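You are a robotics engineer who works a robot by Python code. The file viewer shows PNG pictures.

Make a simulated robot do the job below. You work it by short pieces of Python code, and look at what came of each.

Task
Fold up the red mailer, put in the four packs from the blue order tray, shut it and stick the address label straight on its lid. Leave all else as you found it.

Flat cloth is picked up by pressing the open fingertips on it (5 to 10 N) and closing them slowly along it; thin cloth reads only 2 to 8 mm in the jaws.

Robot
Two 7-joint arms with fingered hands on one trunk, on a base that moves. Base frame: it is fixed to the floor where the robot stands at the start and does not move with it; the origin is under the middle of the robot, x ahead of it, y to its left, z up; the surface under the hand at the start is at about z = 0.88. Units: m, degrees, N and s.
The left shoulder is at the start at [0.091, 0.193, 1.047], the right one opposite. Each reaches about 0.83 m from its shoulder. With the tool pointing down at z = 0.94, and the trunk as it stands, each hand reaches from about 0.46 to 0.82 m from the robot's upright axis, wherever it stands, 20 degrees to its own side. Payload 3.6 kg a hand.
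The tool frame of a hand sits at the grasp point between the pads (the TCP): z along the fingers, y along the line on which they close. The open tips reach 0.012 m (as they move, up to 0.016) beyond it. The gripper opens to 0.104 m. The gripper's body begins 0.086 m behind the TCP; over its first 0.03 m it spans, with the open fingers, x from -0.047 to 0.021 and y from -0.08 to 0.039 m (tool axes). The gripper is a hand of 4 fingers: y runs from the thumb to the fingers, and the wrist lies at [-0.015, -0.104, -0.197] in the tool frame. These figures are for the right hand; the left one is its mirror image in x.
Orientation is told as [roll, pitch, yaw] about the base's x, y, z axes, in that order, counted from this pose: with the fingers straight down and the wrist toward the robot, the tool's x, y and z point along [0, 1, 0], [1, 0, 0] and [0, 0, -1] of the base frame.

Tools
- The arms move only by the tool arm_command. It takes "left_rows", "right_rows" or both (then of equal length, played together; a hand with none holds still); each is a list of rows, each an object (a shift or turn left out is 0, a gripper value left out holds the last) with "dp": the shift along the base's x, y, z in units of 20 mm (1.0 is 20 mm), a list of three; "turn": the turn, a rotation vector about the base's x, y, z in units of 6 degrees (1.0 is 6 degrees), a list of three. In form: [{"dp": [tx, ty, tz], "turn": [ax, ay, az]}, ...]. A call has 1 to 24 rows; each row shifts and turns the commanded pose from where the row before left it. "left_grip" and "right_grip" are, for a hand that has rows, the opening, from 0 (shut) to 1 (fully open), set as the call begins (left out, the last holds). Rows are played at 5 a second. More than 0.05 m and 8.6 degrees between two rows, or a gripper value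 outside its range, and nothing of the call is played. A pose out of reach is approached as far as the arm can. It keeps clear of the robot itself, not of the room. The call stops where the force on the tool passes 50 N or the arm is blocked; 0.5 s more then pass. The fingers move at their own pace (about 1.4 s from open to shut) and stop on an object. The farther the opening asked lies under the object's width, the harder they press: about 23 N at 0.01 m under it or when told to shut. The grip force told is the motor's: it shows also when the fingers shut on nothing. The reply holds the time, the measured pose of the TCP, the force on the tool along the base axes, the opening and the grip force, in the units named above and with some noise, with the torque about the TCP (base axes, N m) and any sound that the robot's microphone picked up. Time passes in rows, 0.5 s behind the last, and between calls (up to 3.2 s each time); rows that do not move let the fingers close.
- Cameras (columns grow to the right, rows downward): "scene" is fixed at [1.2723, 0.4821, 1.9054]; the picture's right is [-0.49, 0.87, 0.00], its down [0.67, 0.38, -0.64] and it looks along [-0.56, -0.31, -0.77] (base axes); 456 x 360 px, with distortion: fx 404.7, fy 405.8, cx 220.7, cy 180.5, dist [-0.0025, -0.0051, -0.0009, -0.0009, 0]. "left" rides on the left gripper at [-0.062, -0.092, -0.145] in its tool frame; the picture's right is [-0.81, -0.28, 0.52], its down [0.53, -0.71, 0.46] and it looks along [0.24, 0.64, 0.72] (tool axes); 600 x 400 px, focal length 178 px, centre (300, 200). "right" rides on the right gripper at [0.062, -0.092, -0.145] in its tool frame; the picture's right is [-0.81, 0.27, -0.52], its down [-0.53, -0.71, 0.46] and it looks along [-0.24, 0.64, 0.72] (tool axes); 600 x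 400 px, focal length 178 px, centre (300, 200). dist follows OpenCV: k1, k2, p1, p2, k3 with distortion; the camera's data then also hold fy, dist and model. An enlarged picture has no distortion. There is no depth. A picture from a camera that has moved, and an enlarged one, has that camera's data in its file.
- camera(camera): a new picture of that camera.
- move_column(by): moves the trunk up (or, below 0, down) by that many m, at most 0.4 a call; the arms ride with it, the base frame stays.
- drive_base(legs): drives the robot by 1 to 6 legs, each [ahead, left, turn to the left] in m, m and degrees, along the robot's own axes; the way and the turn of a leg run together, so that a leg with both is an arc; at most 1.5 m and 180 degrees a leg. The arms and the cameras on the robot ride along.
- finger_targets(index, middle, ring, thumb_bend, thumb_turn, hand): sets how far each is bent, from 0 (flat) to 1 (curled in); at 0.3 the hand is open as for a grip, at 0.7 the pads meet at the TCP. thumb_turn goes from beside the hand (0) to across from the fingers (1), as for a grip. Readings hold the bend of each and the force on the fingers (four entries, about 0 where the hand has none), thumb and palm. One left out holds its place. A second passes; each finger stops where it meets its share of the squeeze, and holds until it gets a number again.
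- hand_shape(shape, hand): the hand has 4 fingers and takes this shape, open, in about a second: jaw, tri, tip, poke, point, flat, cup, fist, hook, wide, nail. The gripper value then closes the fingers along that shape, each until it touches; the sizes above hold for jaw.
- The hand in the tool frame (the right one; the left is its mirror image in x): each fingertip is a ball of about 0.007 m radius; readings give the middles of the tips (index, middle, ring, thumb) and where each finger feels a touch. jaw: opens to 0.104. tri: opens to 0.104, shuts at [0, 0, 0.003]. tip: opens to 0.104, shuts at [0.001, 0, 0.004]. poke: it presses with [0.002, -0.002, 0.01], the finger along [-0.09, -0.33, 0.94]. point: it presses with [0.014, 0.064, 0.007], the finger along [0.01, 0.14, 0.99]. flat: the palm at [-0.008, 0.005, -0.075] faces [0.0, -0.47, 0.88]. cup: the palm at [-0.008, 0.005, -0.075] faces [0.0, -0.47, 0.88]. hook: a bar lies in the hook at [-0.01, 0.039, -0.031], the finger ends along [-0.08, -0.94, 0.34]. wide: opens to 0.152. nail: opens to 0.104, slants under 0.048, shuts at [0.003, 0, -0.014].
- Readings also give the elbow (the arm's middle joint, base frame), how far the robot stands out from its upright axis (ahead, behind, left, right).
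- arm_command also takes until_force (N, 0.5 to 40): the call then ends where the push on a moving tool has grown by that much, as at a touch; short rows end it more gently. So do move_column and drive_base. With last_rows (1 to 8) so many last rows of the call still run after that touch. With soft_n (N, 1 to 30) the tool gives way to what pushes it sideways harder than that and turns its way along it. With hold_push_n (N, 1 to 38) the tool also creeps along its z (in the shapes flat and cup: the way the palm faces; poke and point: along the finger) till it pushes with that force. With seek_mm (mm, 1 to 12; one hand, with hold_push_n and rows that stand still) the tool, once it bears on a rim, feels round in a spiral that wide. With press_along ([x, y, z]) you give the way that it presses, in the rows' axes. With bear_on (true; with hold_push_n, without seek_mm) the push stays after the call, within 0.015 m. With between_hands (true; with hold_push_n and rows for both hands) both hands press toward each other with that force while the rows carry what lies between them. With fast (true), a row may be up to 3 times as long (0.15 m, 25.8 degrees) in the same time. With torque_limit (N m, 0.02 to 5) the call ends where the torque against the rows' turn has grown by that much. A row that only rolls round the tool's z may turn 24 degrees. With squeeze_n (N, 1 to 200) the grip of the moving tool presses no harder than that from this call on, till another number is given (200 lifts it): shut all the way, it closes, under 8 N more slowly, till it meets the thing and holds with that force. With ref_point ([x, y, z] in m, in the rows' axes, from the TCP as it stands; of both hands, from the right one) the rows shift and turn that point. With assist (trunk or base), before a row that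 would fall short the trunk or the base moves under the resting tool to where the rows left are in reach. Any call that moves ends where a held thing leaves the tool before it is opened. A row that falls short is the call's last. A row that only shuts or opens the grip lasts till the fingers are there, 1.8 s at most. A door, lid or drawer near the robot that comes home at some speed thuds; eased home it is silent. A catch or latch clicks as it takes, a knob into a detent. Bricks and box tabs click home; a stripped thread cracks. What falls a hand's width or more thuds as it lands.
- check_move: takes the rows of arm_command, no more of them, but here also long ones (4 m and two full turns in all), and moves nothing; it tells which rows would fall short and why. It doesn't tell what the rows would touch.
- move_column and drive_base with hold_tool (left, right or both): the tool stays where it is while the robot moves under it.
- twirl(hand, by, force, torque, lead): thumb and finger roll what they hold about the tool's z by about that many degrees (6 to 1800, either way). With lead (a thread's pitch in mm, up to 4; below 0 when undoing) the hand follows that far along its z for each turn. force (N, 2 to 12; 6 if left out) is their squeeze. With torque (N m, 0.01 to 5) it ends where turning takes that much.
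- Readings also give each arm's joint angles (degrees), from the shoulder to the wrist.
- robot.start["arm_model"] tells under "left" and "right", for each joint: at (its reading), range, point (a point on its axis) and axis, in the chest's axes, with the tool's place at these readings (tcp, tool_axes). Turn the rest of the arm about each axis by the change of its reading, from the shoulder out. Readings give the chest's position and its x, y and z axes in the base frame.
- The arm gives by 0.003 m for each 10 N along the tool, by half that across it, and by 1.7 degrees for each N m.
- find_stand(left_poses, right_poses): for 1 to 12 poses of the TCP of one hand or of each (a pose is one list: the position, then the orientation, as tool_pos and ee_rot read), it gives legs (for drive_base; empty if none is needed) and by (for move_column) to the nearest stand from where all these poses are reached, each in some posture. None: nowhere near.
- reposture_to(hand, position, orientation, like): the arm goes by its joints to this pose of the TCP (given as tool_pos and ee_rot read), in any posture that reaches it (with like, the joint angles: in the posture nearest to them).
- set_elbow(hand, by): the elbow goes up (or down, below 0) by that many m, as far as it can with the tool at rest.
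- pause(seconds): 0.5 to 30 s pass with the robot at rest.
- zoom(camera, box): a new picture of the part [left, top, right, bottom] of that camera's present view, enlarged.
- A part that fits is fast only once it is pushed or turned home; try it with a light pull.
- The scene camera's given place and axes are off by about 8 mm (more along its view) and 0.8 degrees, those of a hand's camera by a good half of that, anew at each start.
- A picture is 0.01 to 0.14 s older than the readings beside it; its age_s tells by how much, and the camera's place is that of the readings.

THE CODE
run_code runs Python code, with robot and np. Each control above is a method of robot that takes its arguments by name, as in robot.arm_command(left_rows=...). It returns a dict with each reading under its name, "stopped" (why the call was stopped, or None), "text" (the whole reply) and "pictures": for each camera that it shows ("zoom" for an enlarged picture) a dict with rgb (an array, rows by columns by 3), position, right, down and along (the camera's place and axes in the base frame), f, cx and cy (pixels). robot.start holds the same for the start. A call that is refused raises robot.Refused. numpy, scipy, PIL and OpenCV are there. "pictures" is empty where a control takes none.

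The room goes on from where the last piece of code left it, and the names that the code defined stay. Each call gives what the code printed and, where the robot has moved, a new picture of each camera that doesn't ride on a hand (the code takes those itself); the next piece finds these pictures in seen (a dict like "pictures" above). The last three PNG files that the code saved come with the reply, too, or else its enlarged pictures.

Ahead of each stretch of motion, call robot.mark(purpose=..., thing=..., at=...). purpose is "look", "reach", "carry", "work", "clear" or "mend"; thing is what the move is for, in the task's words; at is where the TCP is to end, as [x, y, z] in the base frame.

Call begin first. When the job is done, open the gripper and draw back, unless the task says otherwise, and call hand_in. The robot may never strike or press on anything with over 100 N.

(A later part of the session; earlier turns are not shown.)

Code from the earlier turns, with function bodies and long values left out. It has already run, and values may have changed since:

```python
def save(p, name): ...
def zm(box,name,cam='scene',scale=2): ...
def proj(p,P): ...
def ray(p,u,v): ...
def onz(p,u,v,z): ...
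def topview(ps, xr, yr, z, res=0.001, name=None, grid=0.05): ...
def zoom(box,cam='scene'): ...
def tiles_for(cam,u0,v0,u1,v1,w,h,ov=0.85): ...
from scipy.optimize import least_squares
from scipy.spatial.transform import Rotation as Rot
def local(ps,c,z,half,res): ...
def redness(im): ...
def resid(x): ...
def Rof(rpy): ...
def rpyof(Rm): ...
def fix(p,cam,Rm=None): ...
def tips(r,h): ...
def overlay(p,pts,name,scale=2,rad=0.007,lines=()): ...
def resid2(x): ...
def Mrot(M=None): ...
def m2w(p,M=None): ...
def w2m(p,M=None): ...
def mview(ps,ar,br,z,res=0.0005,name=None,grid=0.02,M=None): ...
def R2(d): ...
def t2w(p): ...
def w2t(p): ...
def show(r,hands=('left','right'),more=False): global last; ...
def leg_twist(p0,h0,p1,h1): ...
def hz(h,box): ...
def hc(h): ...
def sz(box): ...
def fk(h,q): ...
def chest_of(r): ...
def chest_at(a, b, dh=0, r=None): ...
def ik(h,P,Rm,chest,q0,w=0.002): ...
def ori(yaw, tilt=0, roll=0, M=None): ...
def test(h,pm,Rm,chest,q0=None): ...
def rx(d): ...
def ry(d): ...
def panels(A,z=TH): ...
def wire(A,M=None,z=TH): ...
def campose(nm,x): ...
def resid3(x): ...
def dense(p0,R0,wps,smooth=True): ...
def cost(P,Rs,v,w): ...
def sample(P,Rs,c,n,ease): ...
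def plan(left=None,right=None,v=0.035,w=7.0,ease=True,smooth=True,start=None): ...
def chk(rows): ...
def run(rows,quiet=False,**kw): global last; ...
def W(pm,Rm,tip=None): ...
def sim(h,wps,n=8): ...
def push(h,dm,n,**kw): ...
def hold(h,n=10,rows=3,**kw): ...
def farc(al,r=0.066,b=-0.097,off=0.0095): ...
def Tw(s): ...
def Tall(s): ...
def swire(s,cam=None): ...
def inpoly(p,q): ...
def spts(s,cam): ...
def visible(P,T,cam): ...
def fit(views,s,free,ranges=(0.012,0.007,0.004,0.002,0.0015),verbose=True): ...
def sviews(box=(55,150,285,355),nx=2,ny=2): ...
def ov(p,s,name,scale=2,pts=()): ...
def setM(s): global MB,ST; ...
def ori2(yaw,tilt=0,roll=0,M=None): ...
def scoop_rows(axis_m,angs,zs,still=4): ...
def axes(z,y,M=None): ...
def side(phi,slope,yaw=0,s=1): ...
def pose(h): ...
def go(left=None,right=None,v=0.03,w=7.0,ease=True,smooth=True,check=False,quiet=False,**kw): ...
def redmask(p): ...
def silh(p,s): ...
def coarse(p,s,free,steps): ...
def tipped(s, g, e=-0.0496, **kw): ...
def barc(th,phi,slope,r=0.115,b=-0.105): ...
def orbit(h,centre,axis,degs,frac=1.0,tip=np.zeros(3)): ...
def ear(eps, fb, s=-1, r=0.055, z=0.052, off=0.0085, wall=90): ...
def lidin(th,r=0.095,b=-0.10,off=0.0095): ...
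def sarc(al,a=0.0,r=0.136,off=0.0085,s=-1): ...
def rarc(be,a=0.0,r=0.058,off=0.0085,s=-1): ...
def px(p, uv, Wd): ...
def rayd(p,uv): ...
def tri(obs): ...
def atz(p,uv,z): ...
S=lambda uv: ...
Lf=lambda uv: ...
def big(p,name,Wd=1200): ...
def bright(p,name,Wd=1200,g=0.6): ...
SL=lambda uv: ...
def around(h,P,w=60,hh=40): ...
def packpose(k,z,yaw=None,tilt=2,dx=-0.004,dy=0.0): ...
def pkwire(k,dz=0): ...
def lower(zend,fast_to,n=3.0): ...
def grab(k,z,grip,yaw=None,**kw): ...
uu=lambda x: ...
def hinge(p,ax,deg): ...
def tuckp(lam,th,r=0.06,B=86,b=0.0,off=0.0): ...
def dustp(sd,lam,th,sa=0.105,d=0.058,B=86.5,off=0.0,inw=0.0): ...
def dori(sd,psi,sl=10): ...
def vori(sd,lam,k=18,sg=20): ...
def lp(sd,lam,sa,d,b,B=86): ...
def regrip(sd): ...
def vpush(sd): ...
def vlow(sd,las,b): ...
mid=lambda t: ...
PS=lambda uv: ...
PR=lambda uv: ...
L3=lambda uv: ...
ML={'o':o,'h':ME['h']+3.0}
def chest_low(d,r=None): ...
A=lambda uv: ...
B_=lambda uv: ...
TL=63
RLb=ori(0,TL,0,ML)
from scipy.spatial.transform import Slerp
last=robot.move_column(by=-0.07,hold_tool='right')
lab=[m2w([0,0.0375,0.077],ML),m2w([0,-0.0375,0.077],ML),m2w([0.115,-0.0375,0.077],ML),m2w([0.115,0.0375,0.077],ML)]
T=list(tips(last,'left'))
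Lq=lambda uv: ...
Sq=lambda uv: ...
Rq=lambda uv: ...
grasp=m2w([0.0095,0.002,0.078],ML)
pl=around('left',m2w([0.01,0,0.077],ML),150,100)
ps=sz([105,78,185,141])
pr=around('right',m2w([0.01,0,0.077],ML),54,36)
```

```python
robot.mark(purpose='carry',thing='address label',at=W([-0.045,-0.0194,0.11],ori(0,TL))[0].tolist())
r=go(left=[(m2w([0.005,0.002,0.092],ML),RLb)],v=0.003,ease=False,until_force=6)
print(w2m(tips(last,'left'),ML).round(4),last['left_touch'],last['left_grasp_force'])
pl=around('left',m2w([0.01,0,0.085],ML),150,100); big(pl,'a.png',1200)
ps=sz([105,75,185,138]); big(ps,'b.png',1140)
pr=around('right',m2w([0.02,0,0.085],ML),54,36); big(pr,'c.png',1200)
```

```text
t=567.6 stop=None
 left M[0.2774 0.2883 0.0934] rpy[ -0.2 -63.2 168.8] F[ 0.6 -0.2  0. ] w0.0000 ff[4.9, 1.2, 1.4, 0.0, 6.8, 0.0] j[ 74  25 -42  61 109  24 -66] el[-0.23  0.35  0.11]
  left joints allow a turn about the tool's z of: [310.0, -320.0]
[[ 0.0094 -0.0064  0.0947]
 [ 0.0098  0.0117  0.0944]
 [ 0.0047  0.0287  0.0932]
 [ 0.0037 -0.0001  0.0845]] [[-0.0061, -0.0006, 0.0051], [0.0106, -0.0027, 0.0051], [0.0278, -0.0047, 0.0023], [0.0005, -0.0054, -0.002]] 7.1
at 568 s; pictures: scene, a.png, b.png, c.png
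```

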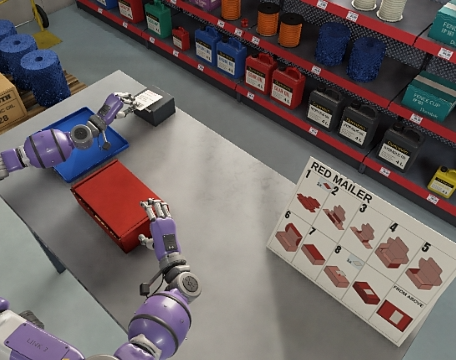

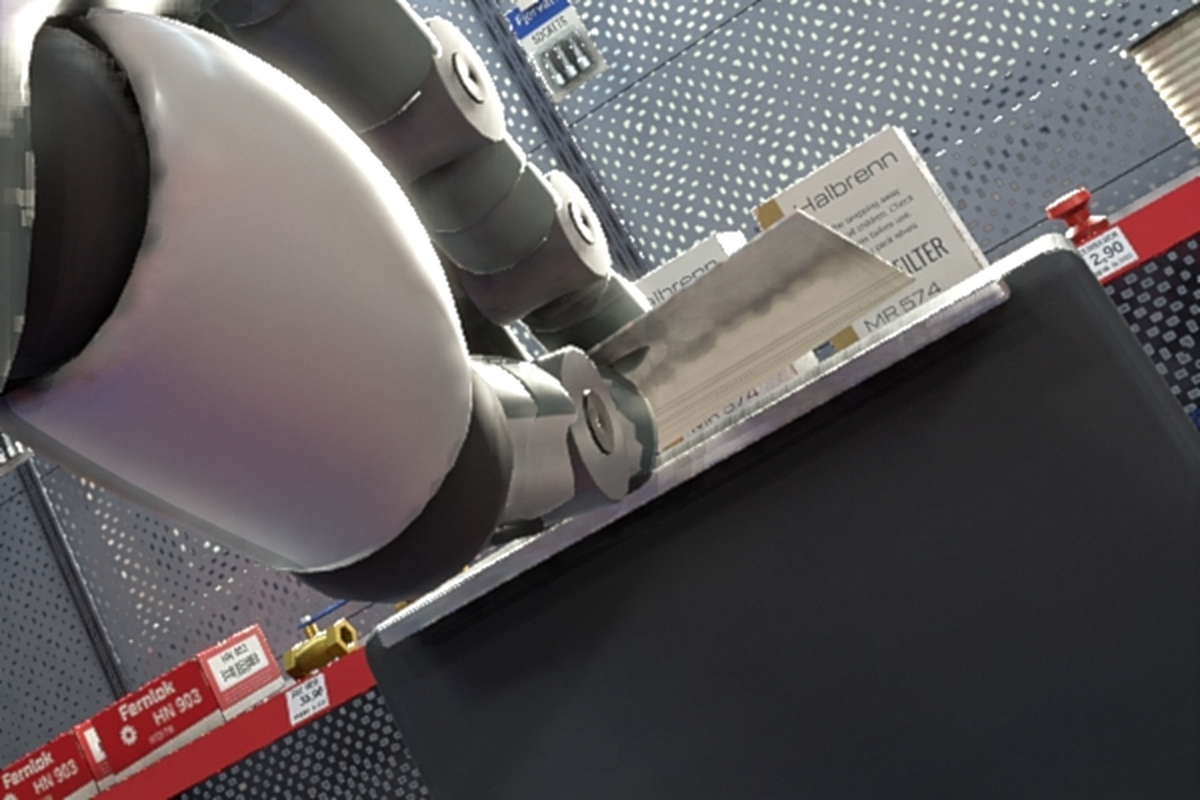

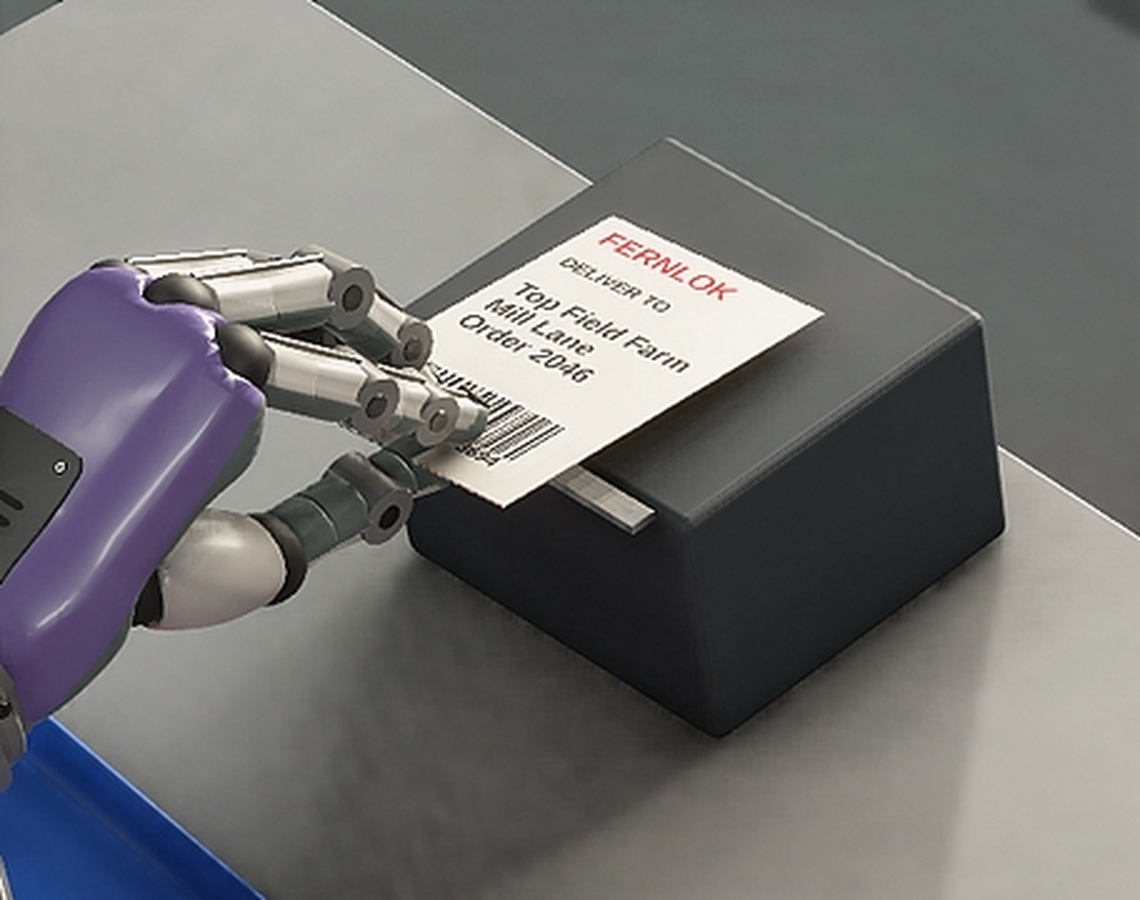

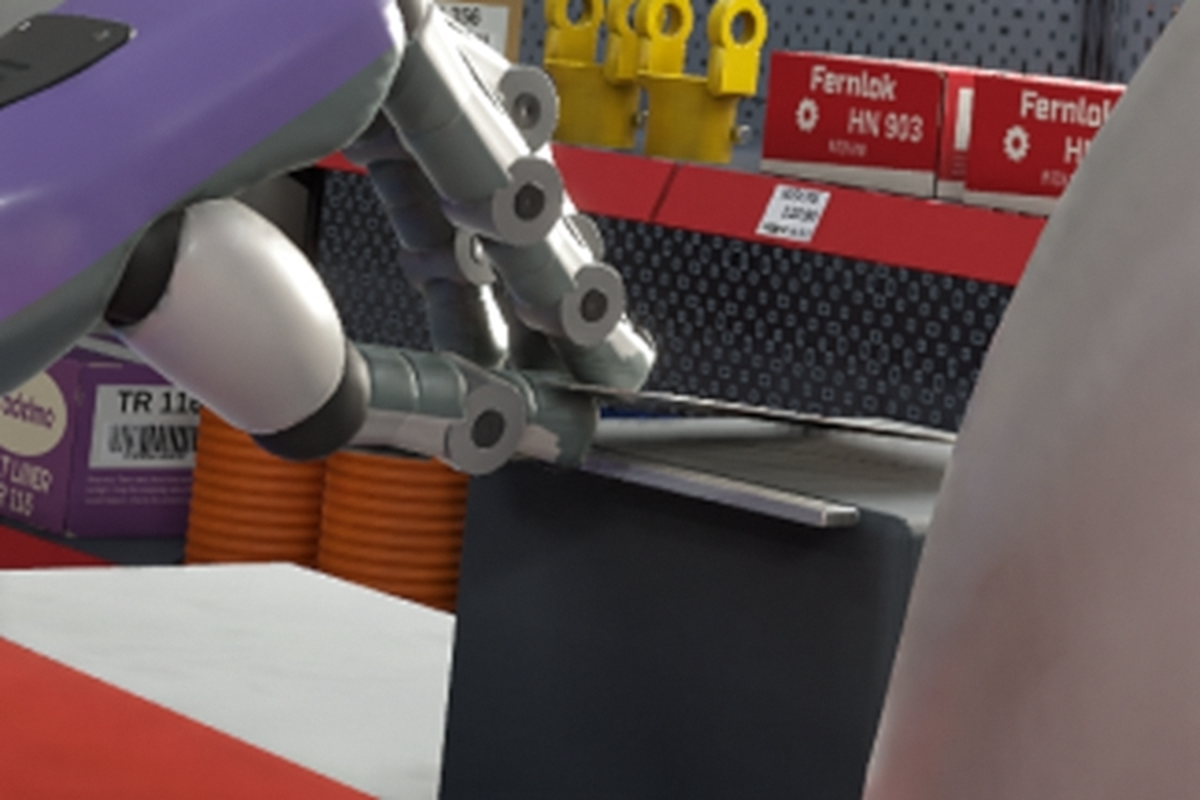

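```python
r=go(left=[(m2w([0.003,0.002,0.125],ML),RLb),(m2w([-0.012,-0.005,0.165],ML),RLb)],v=0.01,check=True)
print(w2m(tips(last,'left'),ML).round(4),last['left_touch'],last['left_grasp_force'])
pl=around('left',m2w([0.02,0,0.15],ML),150,100); big(pl,'a.png',1200)
ps=sz([97,60,177,123]); big(ps,'b.png',1140)
pr=around('right',m2w([0.02,0,0.145],ML),72,48); big(pr,'c.png',1200)
```

```text
t=569.8 stop=None
 left M[0.2603 0.2835 0.1637] rpy[ -0.2 -63.1 168.9] F[ 0.3  0.9 -0.3] w0.0000 ff[5.0, 0.3, 1.3, 0.0, 6.5, 0.0] j[ 78  32 -46  76 138  31 -91] el[-0.23  0.38  0.13]
  left joints allow a turn about the tool's z of: [270.0, -320.0]
[[-0.0082 -0.0094  0.165 ]
 [-0.0077  0.0088  0.1647]
 [-0.0129  0.0257  0.1635]
 [-0.0141 -0.0031  0.1555]] [[-0.006, -0.0009, 0.0043], [0.0099, -0.0044, 0.0026], [0.0272, -0.006, 0.0004], [0.0002, -0.003, 0.0029]] 7.5
at 570 s; pictures: scene, a.png, b.png, c.png
```

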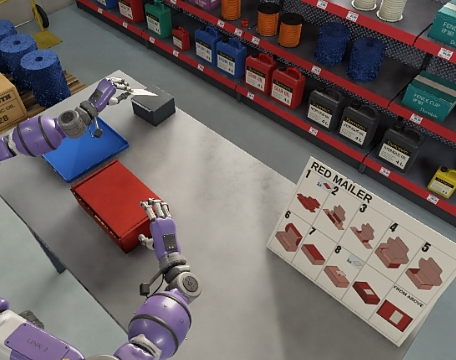

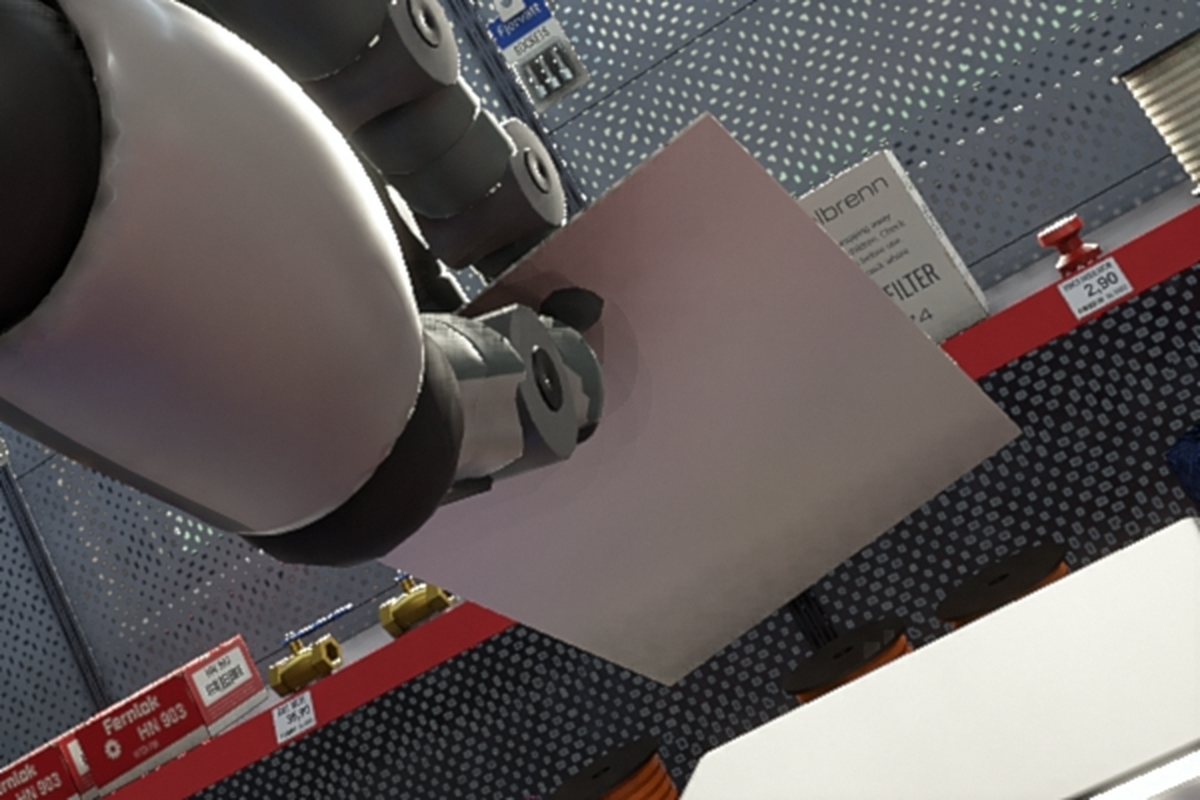

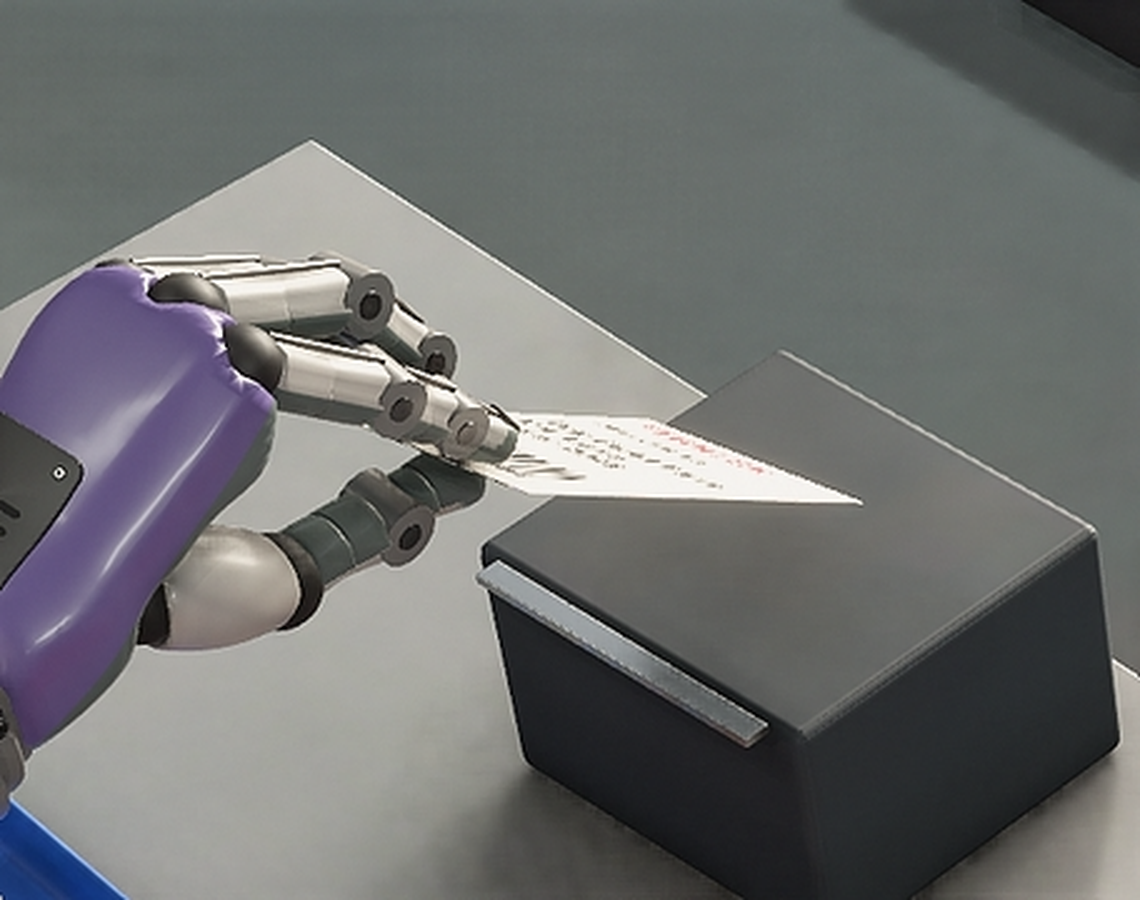

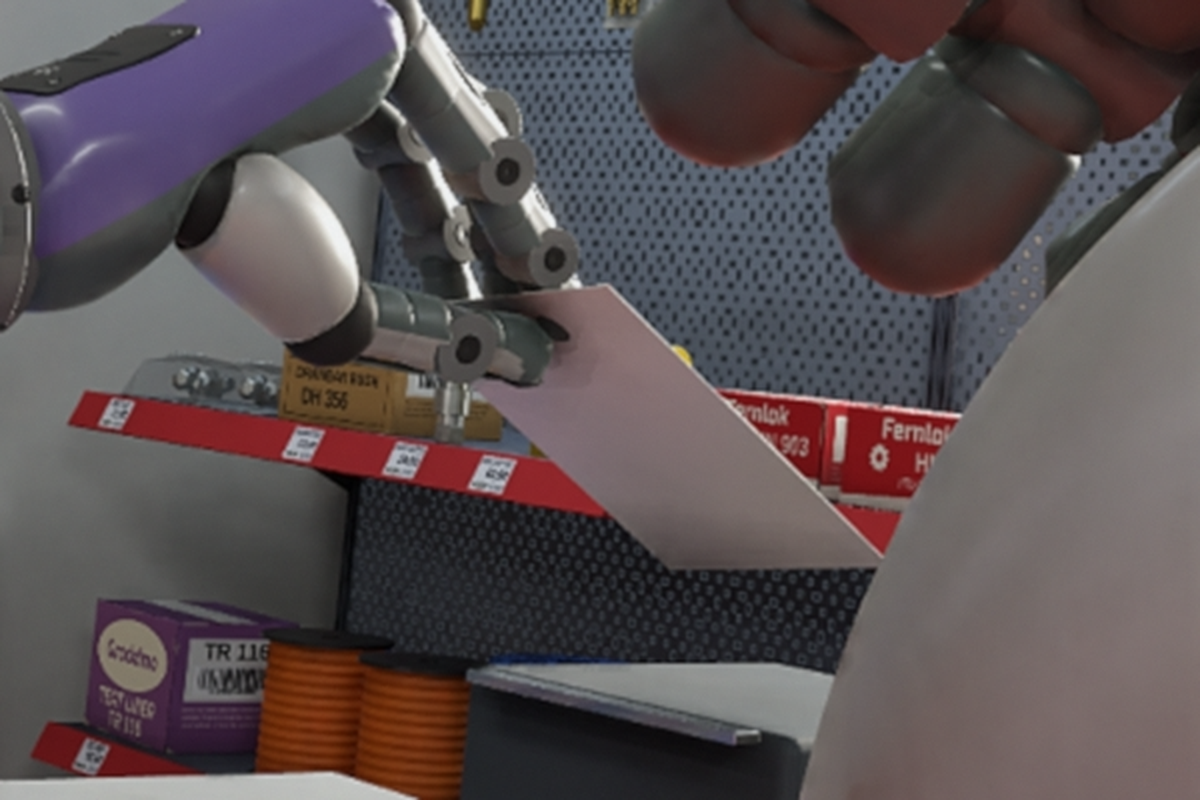

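```python
LW,LL=0.076,0.114
LCN=dict(nl=[0,LW/2,0],nr=[0,-LW/2,0],fr=[LL,-LW/2,0],fl=[LL,LW/2,0])
def fitlab(obs,P0,R0,offs=True):
    # obs: list of (corner,(p,uv),weight)
    def f(x):
        Rm=Rot.from_rotvec(x[3:6]).as_matrix()@R0; r=[]
        for k,(p,uv),w in obs:
            q,z=proj(p,P0+x[:3]+Rm@np.array(LCN[k])); r+=list(w*(q-np.asarray(uv))*z/p['f']*1000)
        return np.array(r)
    s=least_squares(f,np.zeros(6)); print('res mm',s.fun.round(1))
    return P0+s.x[:3],Rot.from_rotvec(s.x[3:6]).as_matrix()@R0
Lq=lambda uv:(pl,px(pl,uv,1200)); Sq=lambda uv:(ps,px(ps,uv,1140)); Rq=lambda uv:(pr,px(pr,uv,1200))
obs=[('nr',Lq((708,113)),1),('fr',Lq((1020,431)),1),('fl',Lq((671,684)),1),('nr',Sq((533,494)),.5),('fr',Sq((863,504)),.5),('fl',Sq((647,418)),.5),('nr',Rq((609,285)),.5),('fr',Rq((885,567)),.5),('fl',Rq((671,569)),.5)]
pT=np.asarray(last['left_tool_pos']); RT=Rof(last['left_ee_rot'])
P,Rl=fitlab(obs,pT,Mrot(ML)@Rot.from_euler('y',30,degrees=True).as_matrix())
print('origin',w2m(P,ML).round(4),'ypr',Rot.from_matrix(Mrot(ML).T@Rl).as_euler('ZYX',degrees=True).round(1))
LP=RT.T@(P-pT); LR=RT.T@Rl; print(LP.round(4),LR.round(3))
for k,c in LCN.items(): print(k,w2m(P+Rl@c,ML).round(4))
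for k in ('nr','fr','fl'):
    X,e=tri([o[1] for o in obs if o[0]==k]); print(k,w2m(X,ML).round(4),e)
```

```text
res mm [ 0.  -0.1  0.1  0.2 -0.5 -0.   0.4 -0.   1.   0.   1.3  0.4 -0.9 -0.2 -0.1 -0.2 -1.  -0.2]
origin [-0.0209 -0.0028  0.1681] ypr [-1.7 32.1 -8.5]
[ 0.0002  0.0001 -0.0095] [[-0.023  0.991  0.131]
 [-0.091 -0.133  0.987]
 [ 0.996  0.011  0.093]]
nl [-0.0228  0.0349  0.1634]
nr [-0.0191 -0.0404  0.1728]
fr [ 0.0775 -0.0432  0.1123]
fl [0.0737 0.0321 0.1028]
nr [-0.0184 -0.0405  0.1727] [0.0002, 0.0013, 0.0014]
fr [ 0.0765 -0.0432  0.1124] [0.0002, 0.0012, 0.001]
fl [0.0739 0.0322 0.1029] [0.0006, 0.0025, 0.0021]
at 570 s; pictures: none, as the robot has not moved
```

```python
def toolfor(far,pitch,yaw=0,roll=0):
    Rl=Mrot()@Rot.from_euler('ZYX',[yaw,pitch,roll],degrees=True).as_matrix()
    o=m2w(far)-Rl@np.array([LL,0,0]); Rt=Rl@LR.T
    return (o-Rt@LP,Rt)
hov=toolfor([0.058,-0.0194,0.0945],30)
print(w2m(hov[0]).round(4),(Mrot().T@hov[1]).round(3))
p0,R0=pose('left'); sl=Slerp([0,1],Rot.from_matrix([R0,hov[1]]))
wp=[W([0.10,0.17,0.18],sl(0.45).as_matrix()),W([-0.01,0.03,0.175],sl(0.9).as_matrix()),hov]
sim('left',wp)
rows=plan(left=wp,v=0.025); chk(rows)
RP=ori(80,0)
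wr=[W([0.02,-0.10,0.15],Slerp([0,1],Rot.from_matrix([pose('right')[1],RP]))(0.6).as_matrix()),W([0.042,-0.0194,0.115],RP),W([0.042,-0.0194,0.097],RP)]
sim('right',wr); chk(plan(right=wr))
```

```text
[-0.0321 -0.0195  0.1474] [[ 0.046  0.415  0.909]
 [ 0.991 -0.133  0.011]
 [ 0.125  0.9   -0.417]]
[0.26  0.283 0.164] [ 78  32 -46  77 138  31 -91] 0.000 0.0 el [-0.23  0.38  0.13] wr [0.04 0.28 0.16]
[0.212 0.257 0.171] [ 74  37 -47  92 143  40 -96] 0.000 0.0 el [-0.26  0.4   0.12] wr [-0.01  0.25  0.17]
[0.167 0.226 0.176] [  70   40  -49  105  145   48 -100] 0.000 0.0 el [-0.27  0.41  0.12] wr [-0.06  0.23  0.17]
[0.125 0.192 0.179] [  67   40  -50  115  145   55 -104] 0.000 0.0 el [-0.28  0.41  0.11] wr [-0.1   0.2   0.17]
[0.086 0.156 0.18 ] [  65   38  -53  123  142   62 -109] 0.000 0.0 el [-0.29  0.4   0.1 ] wr [-0.14  0.16  0.17]
[0.048 0.114 0.179] [  63   34  -57  128  138   68 -114] 0.000 0.0 el [-0.28  0.38  0.08] wr [-0.17  0.13  0.17]
[0.014 0.07  0.177] [  62   27  -62  131  133   74 -119] 0.000 0.0 el [-0.28  0.35  0.06] wr [-0.21  0.09  0.17]
[-0.013  0.025  0.174] [  61   20  -68  131  128   77 -123] 0.000 0.0 el [-0.28  0.31  0.05] wr [-0.23  0.05  0.16]
[-0.032 -0.019  0.147] [  59   14  -74  125  120   78 -122] 0.000 0.0 el [-0.29  0.27  0.03] wr [-0.25  0.01  0.14]
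check(19 rows): every row is in reach
left fingertips at the last pose, as now bent (base frame): [[0.813, -0.118, 1.029], [0.808, -0.134, 1.031], [0.806, -0.152, 1.032], [0.817, -0.127, 1.02]]
[-0.02  -0.16   0.145] [ 92  77 -87  96  20  53  81] 0.000 0.0 el [-0.33 -0.46  0.25] wr [-0.07 -0.38  0.14]
[-0.01  -0.153  0.147] [ 98  75 -88  96   8  50  90] 0.000 0.0 el [-0.32 -0.46  0.26] wr [-0.05 -0.37  0.17]
[-0.001 -0.141  0.149] [106  73 -91  95  -5  48 100] 0.000 0.0 el [-0.3  -0.45  0.27] wr [-0.03 -0.35  0.21]
[ 0.007 -0.126  0.15 ] [113  69 -94  95 -16  47 109] 0.000 0.0 el [-0.28 -0.44  0.28] wr [-0.02 -0.33  0.24]
[ 0.016 -0.11   0.15 ] [120  65 -98  95 -27  48 117] 0.000 0.0 el [-0.26 -0.43  0.3 ] wr [-0.   -0.3   0.27]
[ 0.024 -0.089  0.149] [ 126   59 -102   94  -36   48  125] 0.000 0.0 el [-0.23 -0.41  0.31] wr [ 0.01 -0.26  0.29]
[ 0.034 -0.054  0.141] [ 131   50 -106   92  -43   48  132] 0.000 0.0 el [-0.2  -0.38  0.34] wr [ 0.03 -0.2   0.31]
[ 0.041 -0.025  0.126] [ 134   41 -110   89  -49   48  137] 0.000 0.0 el [-0.18 -0.34  0.35] wr [ 0.04 -0.15  0.31]
[ 0.042 -0.019  0.097] [ 133   37 -113   88  -53   47  138] 0.000 0.0 el [-0.17 -0.32  0.35] wr [ 0.04 -0.12  0.29]
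check(12 rows): every row is in reach
right fingertips at the last pose, as now bent (base frame): [[0.729, -0.149, 0.972], [0.714, -0.141, 0.972], [0.7, -0.135, 0.976], [0.767, -0.063, 0.973]]
at 570 s; pictures: scene
```

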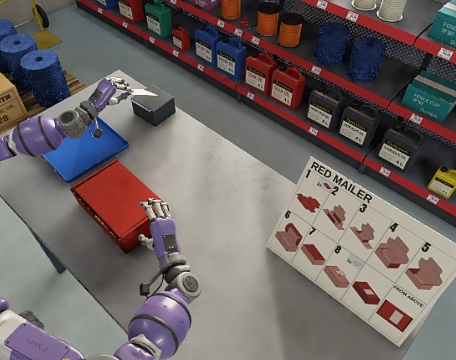

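```python
robot.mark(purpose='carry',thing='address label',at=hov[0].tolist())
last=robot.move_column(by=0.07,hold_tool='right'); show(last,more=True)
p0,R0=pose('left'); sl=Slerp([0,1],Rot.from_matrix([R0,hov[1]]))
wp=[W([0.10,0.16,0.215],sl(0.45).as_matrix()),W([-0.012,0.02,0.18],sl(0.9).as_matrix()),hov]
sim('left',wp+[W([-0.046,-0.0194,0.106],hov[1])])
rows=plan(left=wp,v=0.025); chk(rows)
print(last['left_touch'])
```

```text
t=571.6 stop=None
 left M[0.2614 0.283  0.232 ] rpy[  0.6 -63.  168. ] F[ 0.   0.5 -0.3] w0.0000 ff[4.8, 0.4, 1.3, 0.0, 6.4, 0.1] j[ 73  29 -47  67 132  27 -84] el[-0.24  0.36  0.22]
 right M[-0.0196 -0.1594  0.1411] rpy[  45.8  -52.4 -163.6] F[0.3 0.6 0.2] w0.0764 ff[0.0, 0.0, 0.0, 0.0, 0.0, 0.0] j[ 79  66 -92  81  23  61  73] el[-0.31 -0.43  0.29]
 base [1.2625, -0.3064, 165.3] chest [1.2332, -0.3023, 1.2574] [-0.3226, 0.0834, 0.9428] trunk [-0.476, 0.06] out [0.798, 0.26, 0.4, 0.542]
[0.261 0.283 0.232] [ 73  28 -47  67 131  27 -84] 0.000 0.0 el [-0.24  0.36  0.22] wr [0.04 0.28 0.23]
[0.21  0.25  0.229] [ 67  34 -50  85 138  37 -91] 0.000 0.0 el [-0.27  0.38  0.2 ] wr [-0.01  0.25  0.22]
[0.161 0.214 0.224] [ 62  36 -51  98 139  45 -95] 0.000 0.0 el [-0.29  0.39  0.19] wr [-0.06  0.22  0.22]
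[0.116 0.175 0.218] [ 58  36 -53 108 137  53 -99] 0.000 0.0 el [-0.3   0.39  0.17] wr [-0.11  0.18  0.21]
[0.073 0.132 0.21 ] [  54   34  -57  115  133   59 -103] 0.000 0.0 el [-0.31  0.38  0.16] wr [-0.15  0.14  0.2 ]
[0.033 0.085 0.201] [  51   29  -61  119  128   64 -107] 0.000 0.0 el [-0.32  0.35  0.13] wr [-0.19  0.1   0.19]
[-0.001  0.037  0.187] [  48   23  -66  119  121   68 -110] 0.000 0.0 el [-0.32  0.32  0.12] wr [-0.22  0.06  0.18]
[-0.026 -0.013  0.16 ] [  46   16  -72  114  114   70 -109] 0.000 0.0 el [-0.33  0.28  0.1 ] wr [-0.25  0.01  0.15]
[-0.046 -0.019  0.106] [  42   16  -76  107  106   71 -100] 0.000 0.0 el [-0.35  0.28  0.09] wr [-0.27  0.01  0.1 ]
check(19 rows): every row is in reach
left fingertips at the last pose, as now bent (base frame): [[0.815, -0.118, 1.03], [0.809, -0.135, 1.033], [0.807, -0.152, 1.034], [0.817, -0.127, 1.022]]
[[-0.0072, -0.0005, 0.0038], [0.0102, -0.0026, 0.003], [0.0272, -0.006, 0.0002], [0.0001, -0.0026, 0.0032]]
at 572 s; pictures: scene
```

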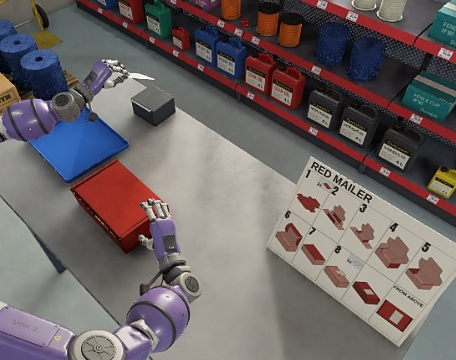

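```python
r=go(left=wp,v=0.025)
print(last['left_touch'])
pl=around('left',m2w([0.01,-0.0194,0.12]),150,100); big(pl,'a.png',1200)
ps=sz([75,160,165,231]); big(ps,'b.png',1140)
pr=around('right',m2w([0.0,-0.0194,0.115]),240,160); big(pr,'c.png',1200)
```

```text
t=576.2 stop=None
 left M[-0.0336 -0.0182  0.1493] rpy[ 16.2 -64.3 145.6] F[0.3 0.3 1. ] w0.0000 ff[4.9, 0.4, 1.1, 0.0, 6.3, 0.1] j[  44   16  -73  113  111   70 -107] el[-0.34  0.28  0.1 ]
  left joints allow a turn about the tool's z of: [70.0, -80.0]
[[-0.0063, -0.001, 0.0037], [0.0092, -0.0044, 0.0034], [0.0277, -0.0052, -0.0002], [0.0007, -0.0022, 0.0028]]
at 576 s; pictures: scene, a.png, b.png, c.png
```

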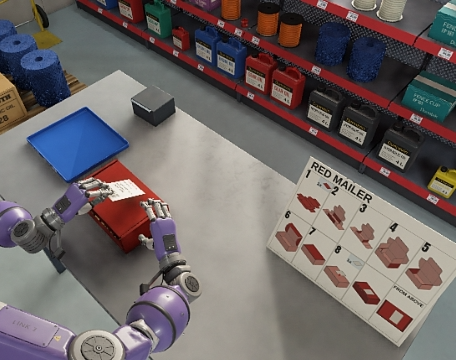

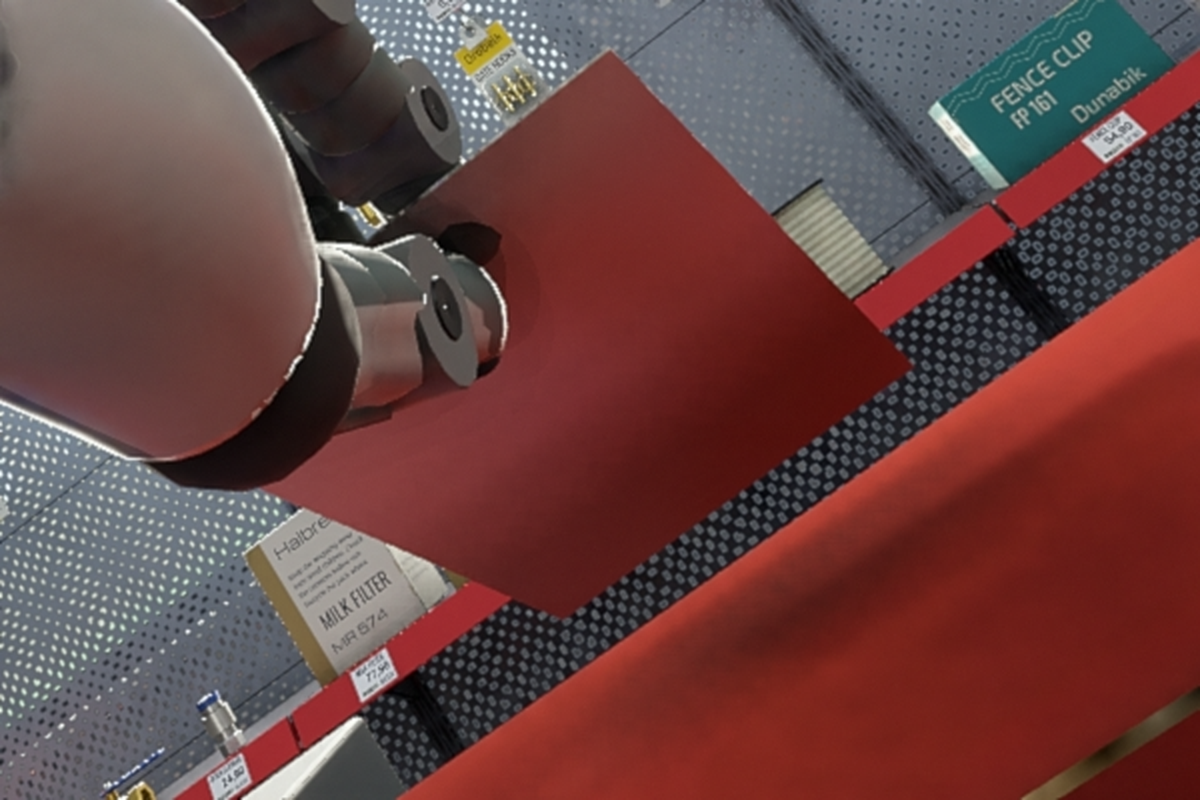

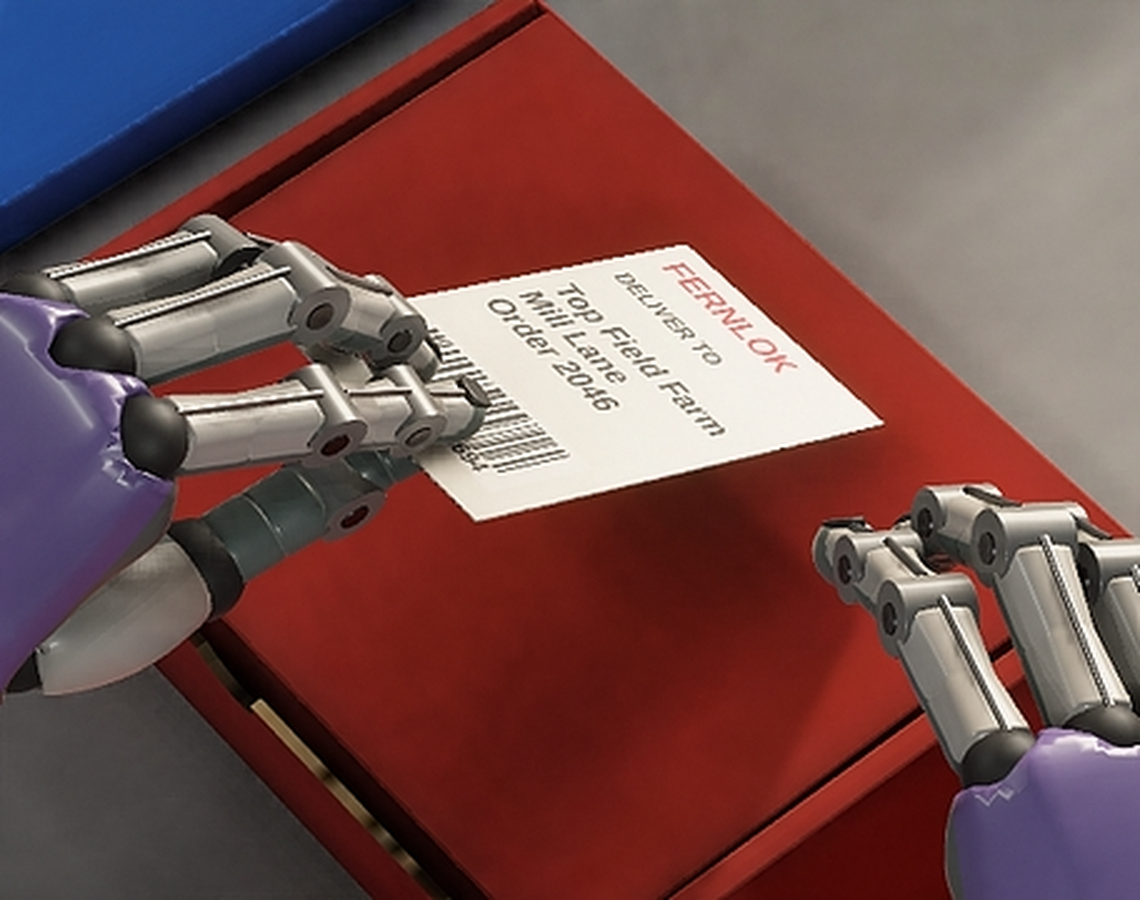

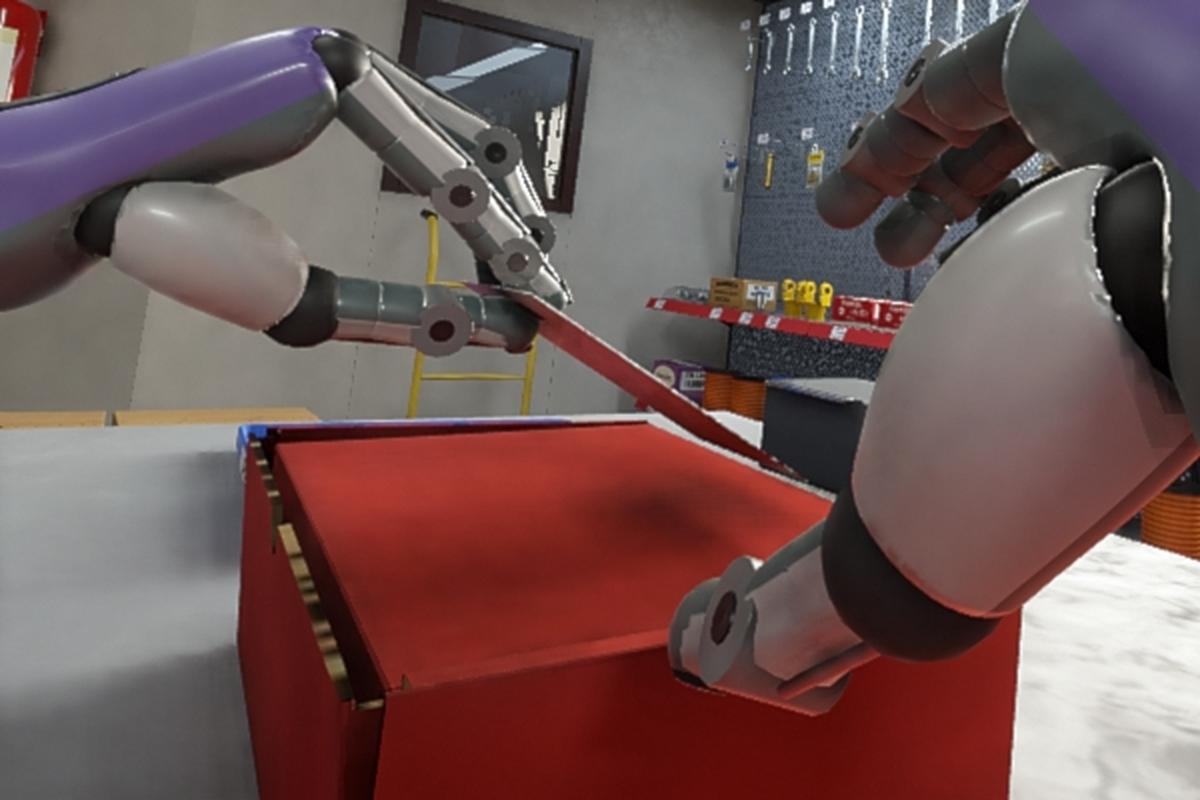

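```python
Lq=lambda uv:(pl,px(pl,uv,1200)); Sq=lambda uv:(ps,px(ps,uv,1140)); Rq=lambda uv:(pr,px(pr,uv,1200))
obs=[('nr',Lq((611,49)),1),('fr',Lq((912,367)),1),('fl',Lq((562,618)),1),('nr',Sq((477,521)),.7),('fr',Sq((884,425)),.7),('fl',Sq((686,244)),.7),('nr',Rq((530,293)),.5),('fr',Rq((812,482)),.3)]
pT=np.asarray(last['left_tool_pos']); RT=Rof(last['left_ee_rot'])
P,Rl=fitlab(obs,pT+RT@LP,RT@LR)
print('origin',w2m(P).round(4),'ypr',Rot.from_matrix(Mrot().T@Rl).as_euler('ZYX',degrees=True).round(1))
print('pred ypr',Rot.from_matrix(Mrot().T@RT@LR).as_euler('ZYX',degrees=True).round(1))
for k,c in LCN.items(): print(k,w2m(P+Rl@c).round(4))
# lid edges seen by the scene camera
def onlid(p,uv):
    X=w2m(atz(p,uv,0.08))
    for _ in range(3): X=w2m(atz(p,uv,0.0835-(0.0823-X[0])*0.04))
    return X
for nm,pts in dict(back=[(548,12),(1125,535)],left=[(543,15),(232,220)],right=[(672,897),(925,705)],front=[(222,625),(490,897)]).items():
    a,b=[onlid(*Sq(u)) for u in pts]; d=b-a; print(nm,a.round(4),b.round(4),round(np.degrees(np.arctan2(d[1],d[0])),2))
```

```text
res mm [-0.3 -0.1 -0.2  0.1 -0.6  0.1  0.7  0.2  0.7  0.1  0.7  0.4 -0.9 -0.1 -1.1 -0. ]
origin [-0.0427 -0.0182  0.1511] ypr [ 0.4 29.6 -0.2]
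pred ypr [ 0.  30.  -0.3]
nl [-0.043   0.0198  0.151 ]
nr [-0.0423 -0.0562  0.1513]
fr [ 0.0568 -0.0555  0.095 ]
fl [0.0562 0.0205 0.0947]
back [0.0803 0.1165 0.0834] [ 0.0807 -0.1103  0.0834] -89.9
left [0.0788 0.1166 0.0834] [-0.0128  0.1167  0.0797] 179.95
right [-0.0505 -0.1145  0.0782] [ 0.0195 -0.1144  0.081 ] 0.09
front [-0.0804  0.0174  0.077 ] [-0.0788 -0.086   0.0771] -89.09
at 576 s; pictures: none, as the robot has not moved
```

```python
RH=Rot.from_rotvec([0,0,np.radians(-0.3)]).as_matrix()@Rof(last['left_ee_rot'])
wp=[W([-0.0326,-0.0184,0.137],RH),W([-0.040,-0.0184,0.1207],RH),W([-0.0443,-0.0184,0.104],RH)]
robot.mark(purpose='carry',thing='address label: lay it on the lid',at=wp[-1][0].tolist())
r=go(left=wp,v=0.005,check=True,until_force=5)
print(last['left_touch'],w2m(tips(last,'left')).round(4))
pl=around('left',m2w([0.01,-0.0194,0.095]),150,100); big(pl,'a.png',1200)
ps=sz([75,160,165,231]); big(ps,'b.png',1140)
pr=around('right',m2w([0.0,-0.0194,0.105]),240,160); big(pr,'c.png',1200)
```

```text
t=578.9 stop=None
 left M[-0.0438 -0.0199  0.1046] rpy[ 16.1 -64.4 145.5] F[ 0.8 -0.1  0.5] w0.0000 ff[5.7, 0.8, 0.8, 0.0, 6.9, 0.1] j[ 42  16 -76 107 105  70 -99] el[-0.35  0.28  0.09]
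  left joints allow a turn about the tool's z of: [70.0, -80.0]
[[-0.0067, -0.0006, 0.0049], [0.0094, -0.0035, 0.0047], [0.0266, -0.006, 0.0011], [-0.0005, -0.0033, 0.0008]] [[-0.0391 -0.0271  0.1044]
 [-0.0386 -0.0086  0.1072]
 [-0.043   0.0086  0.1078]
 [-0.0452 -0.0202  0.0952]]
at 579 s; pictures: scene, a.png, b.png, c.png
```

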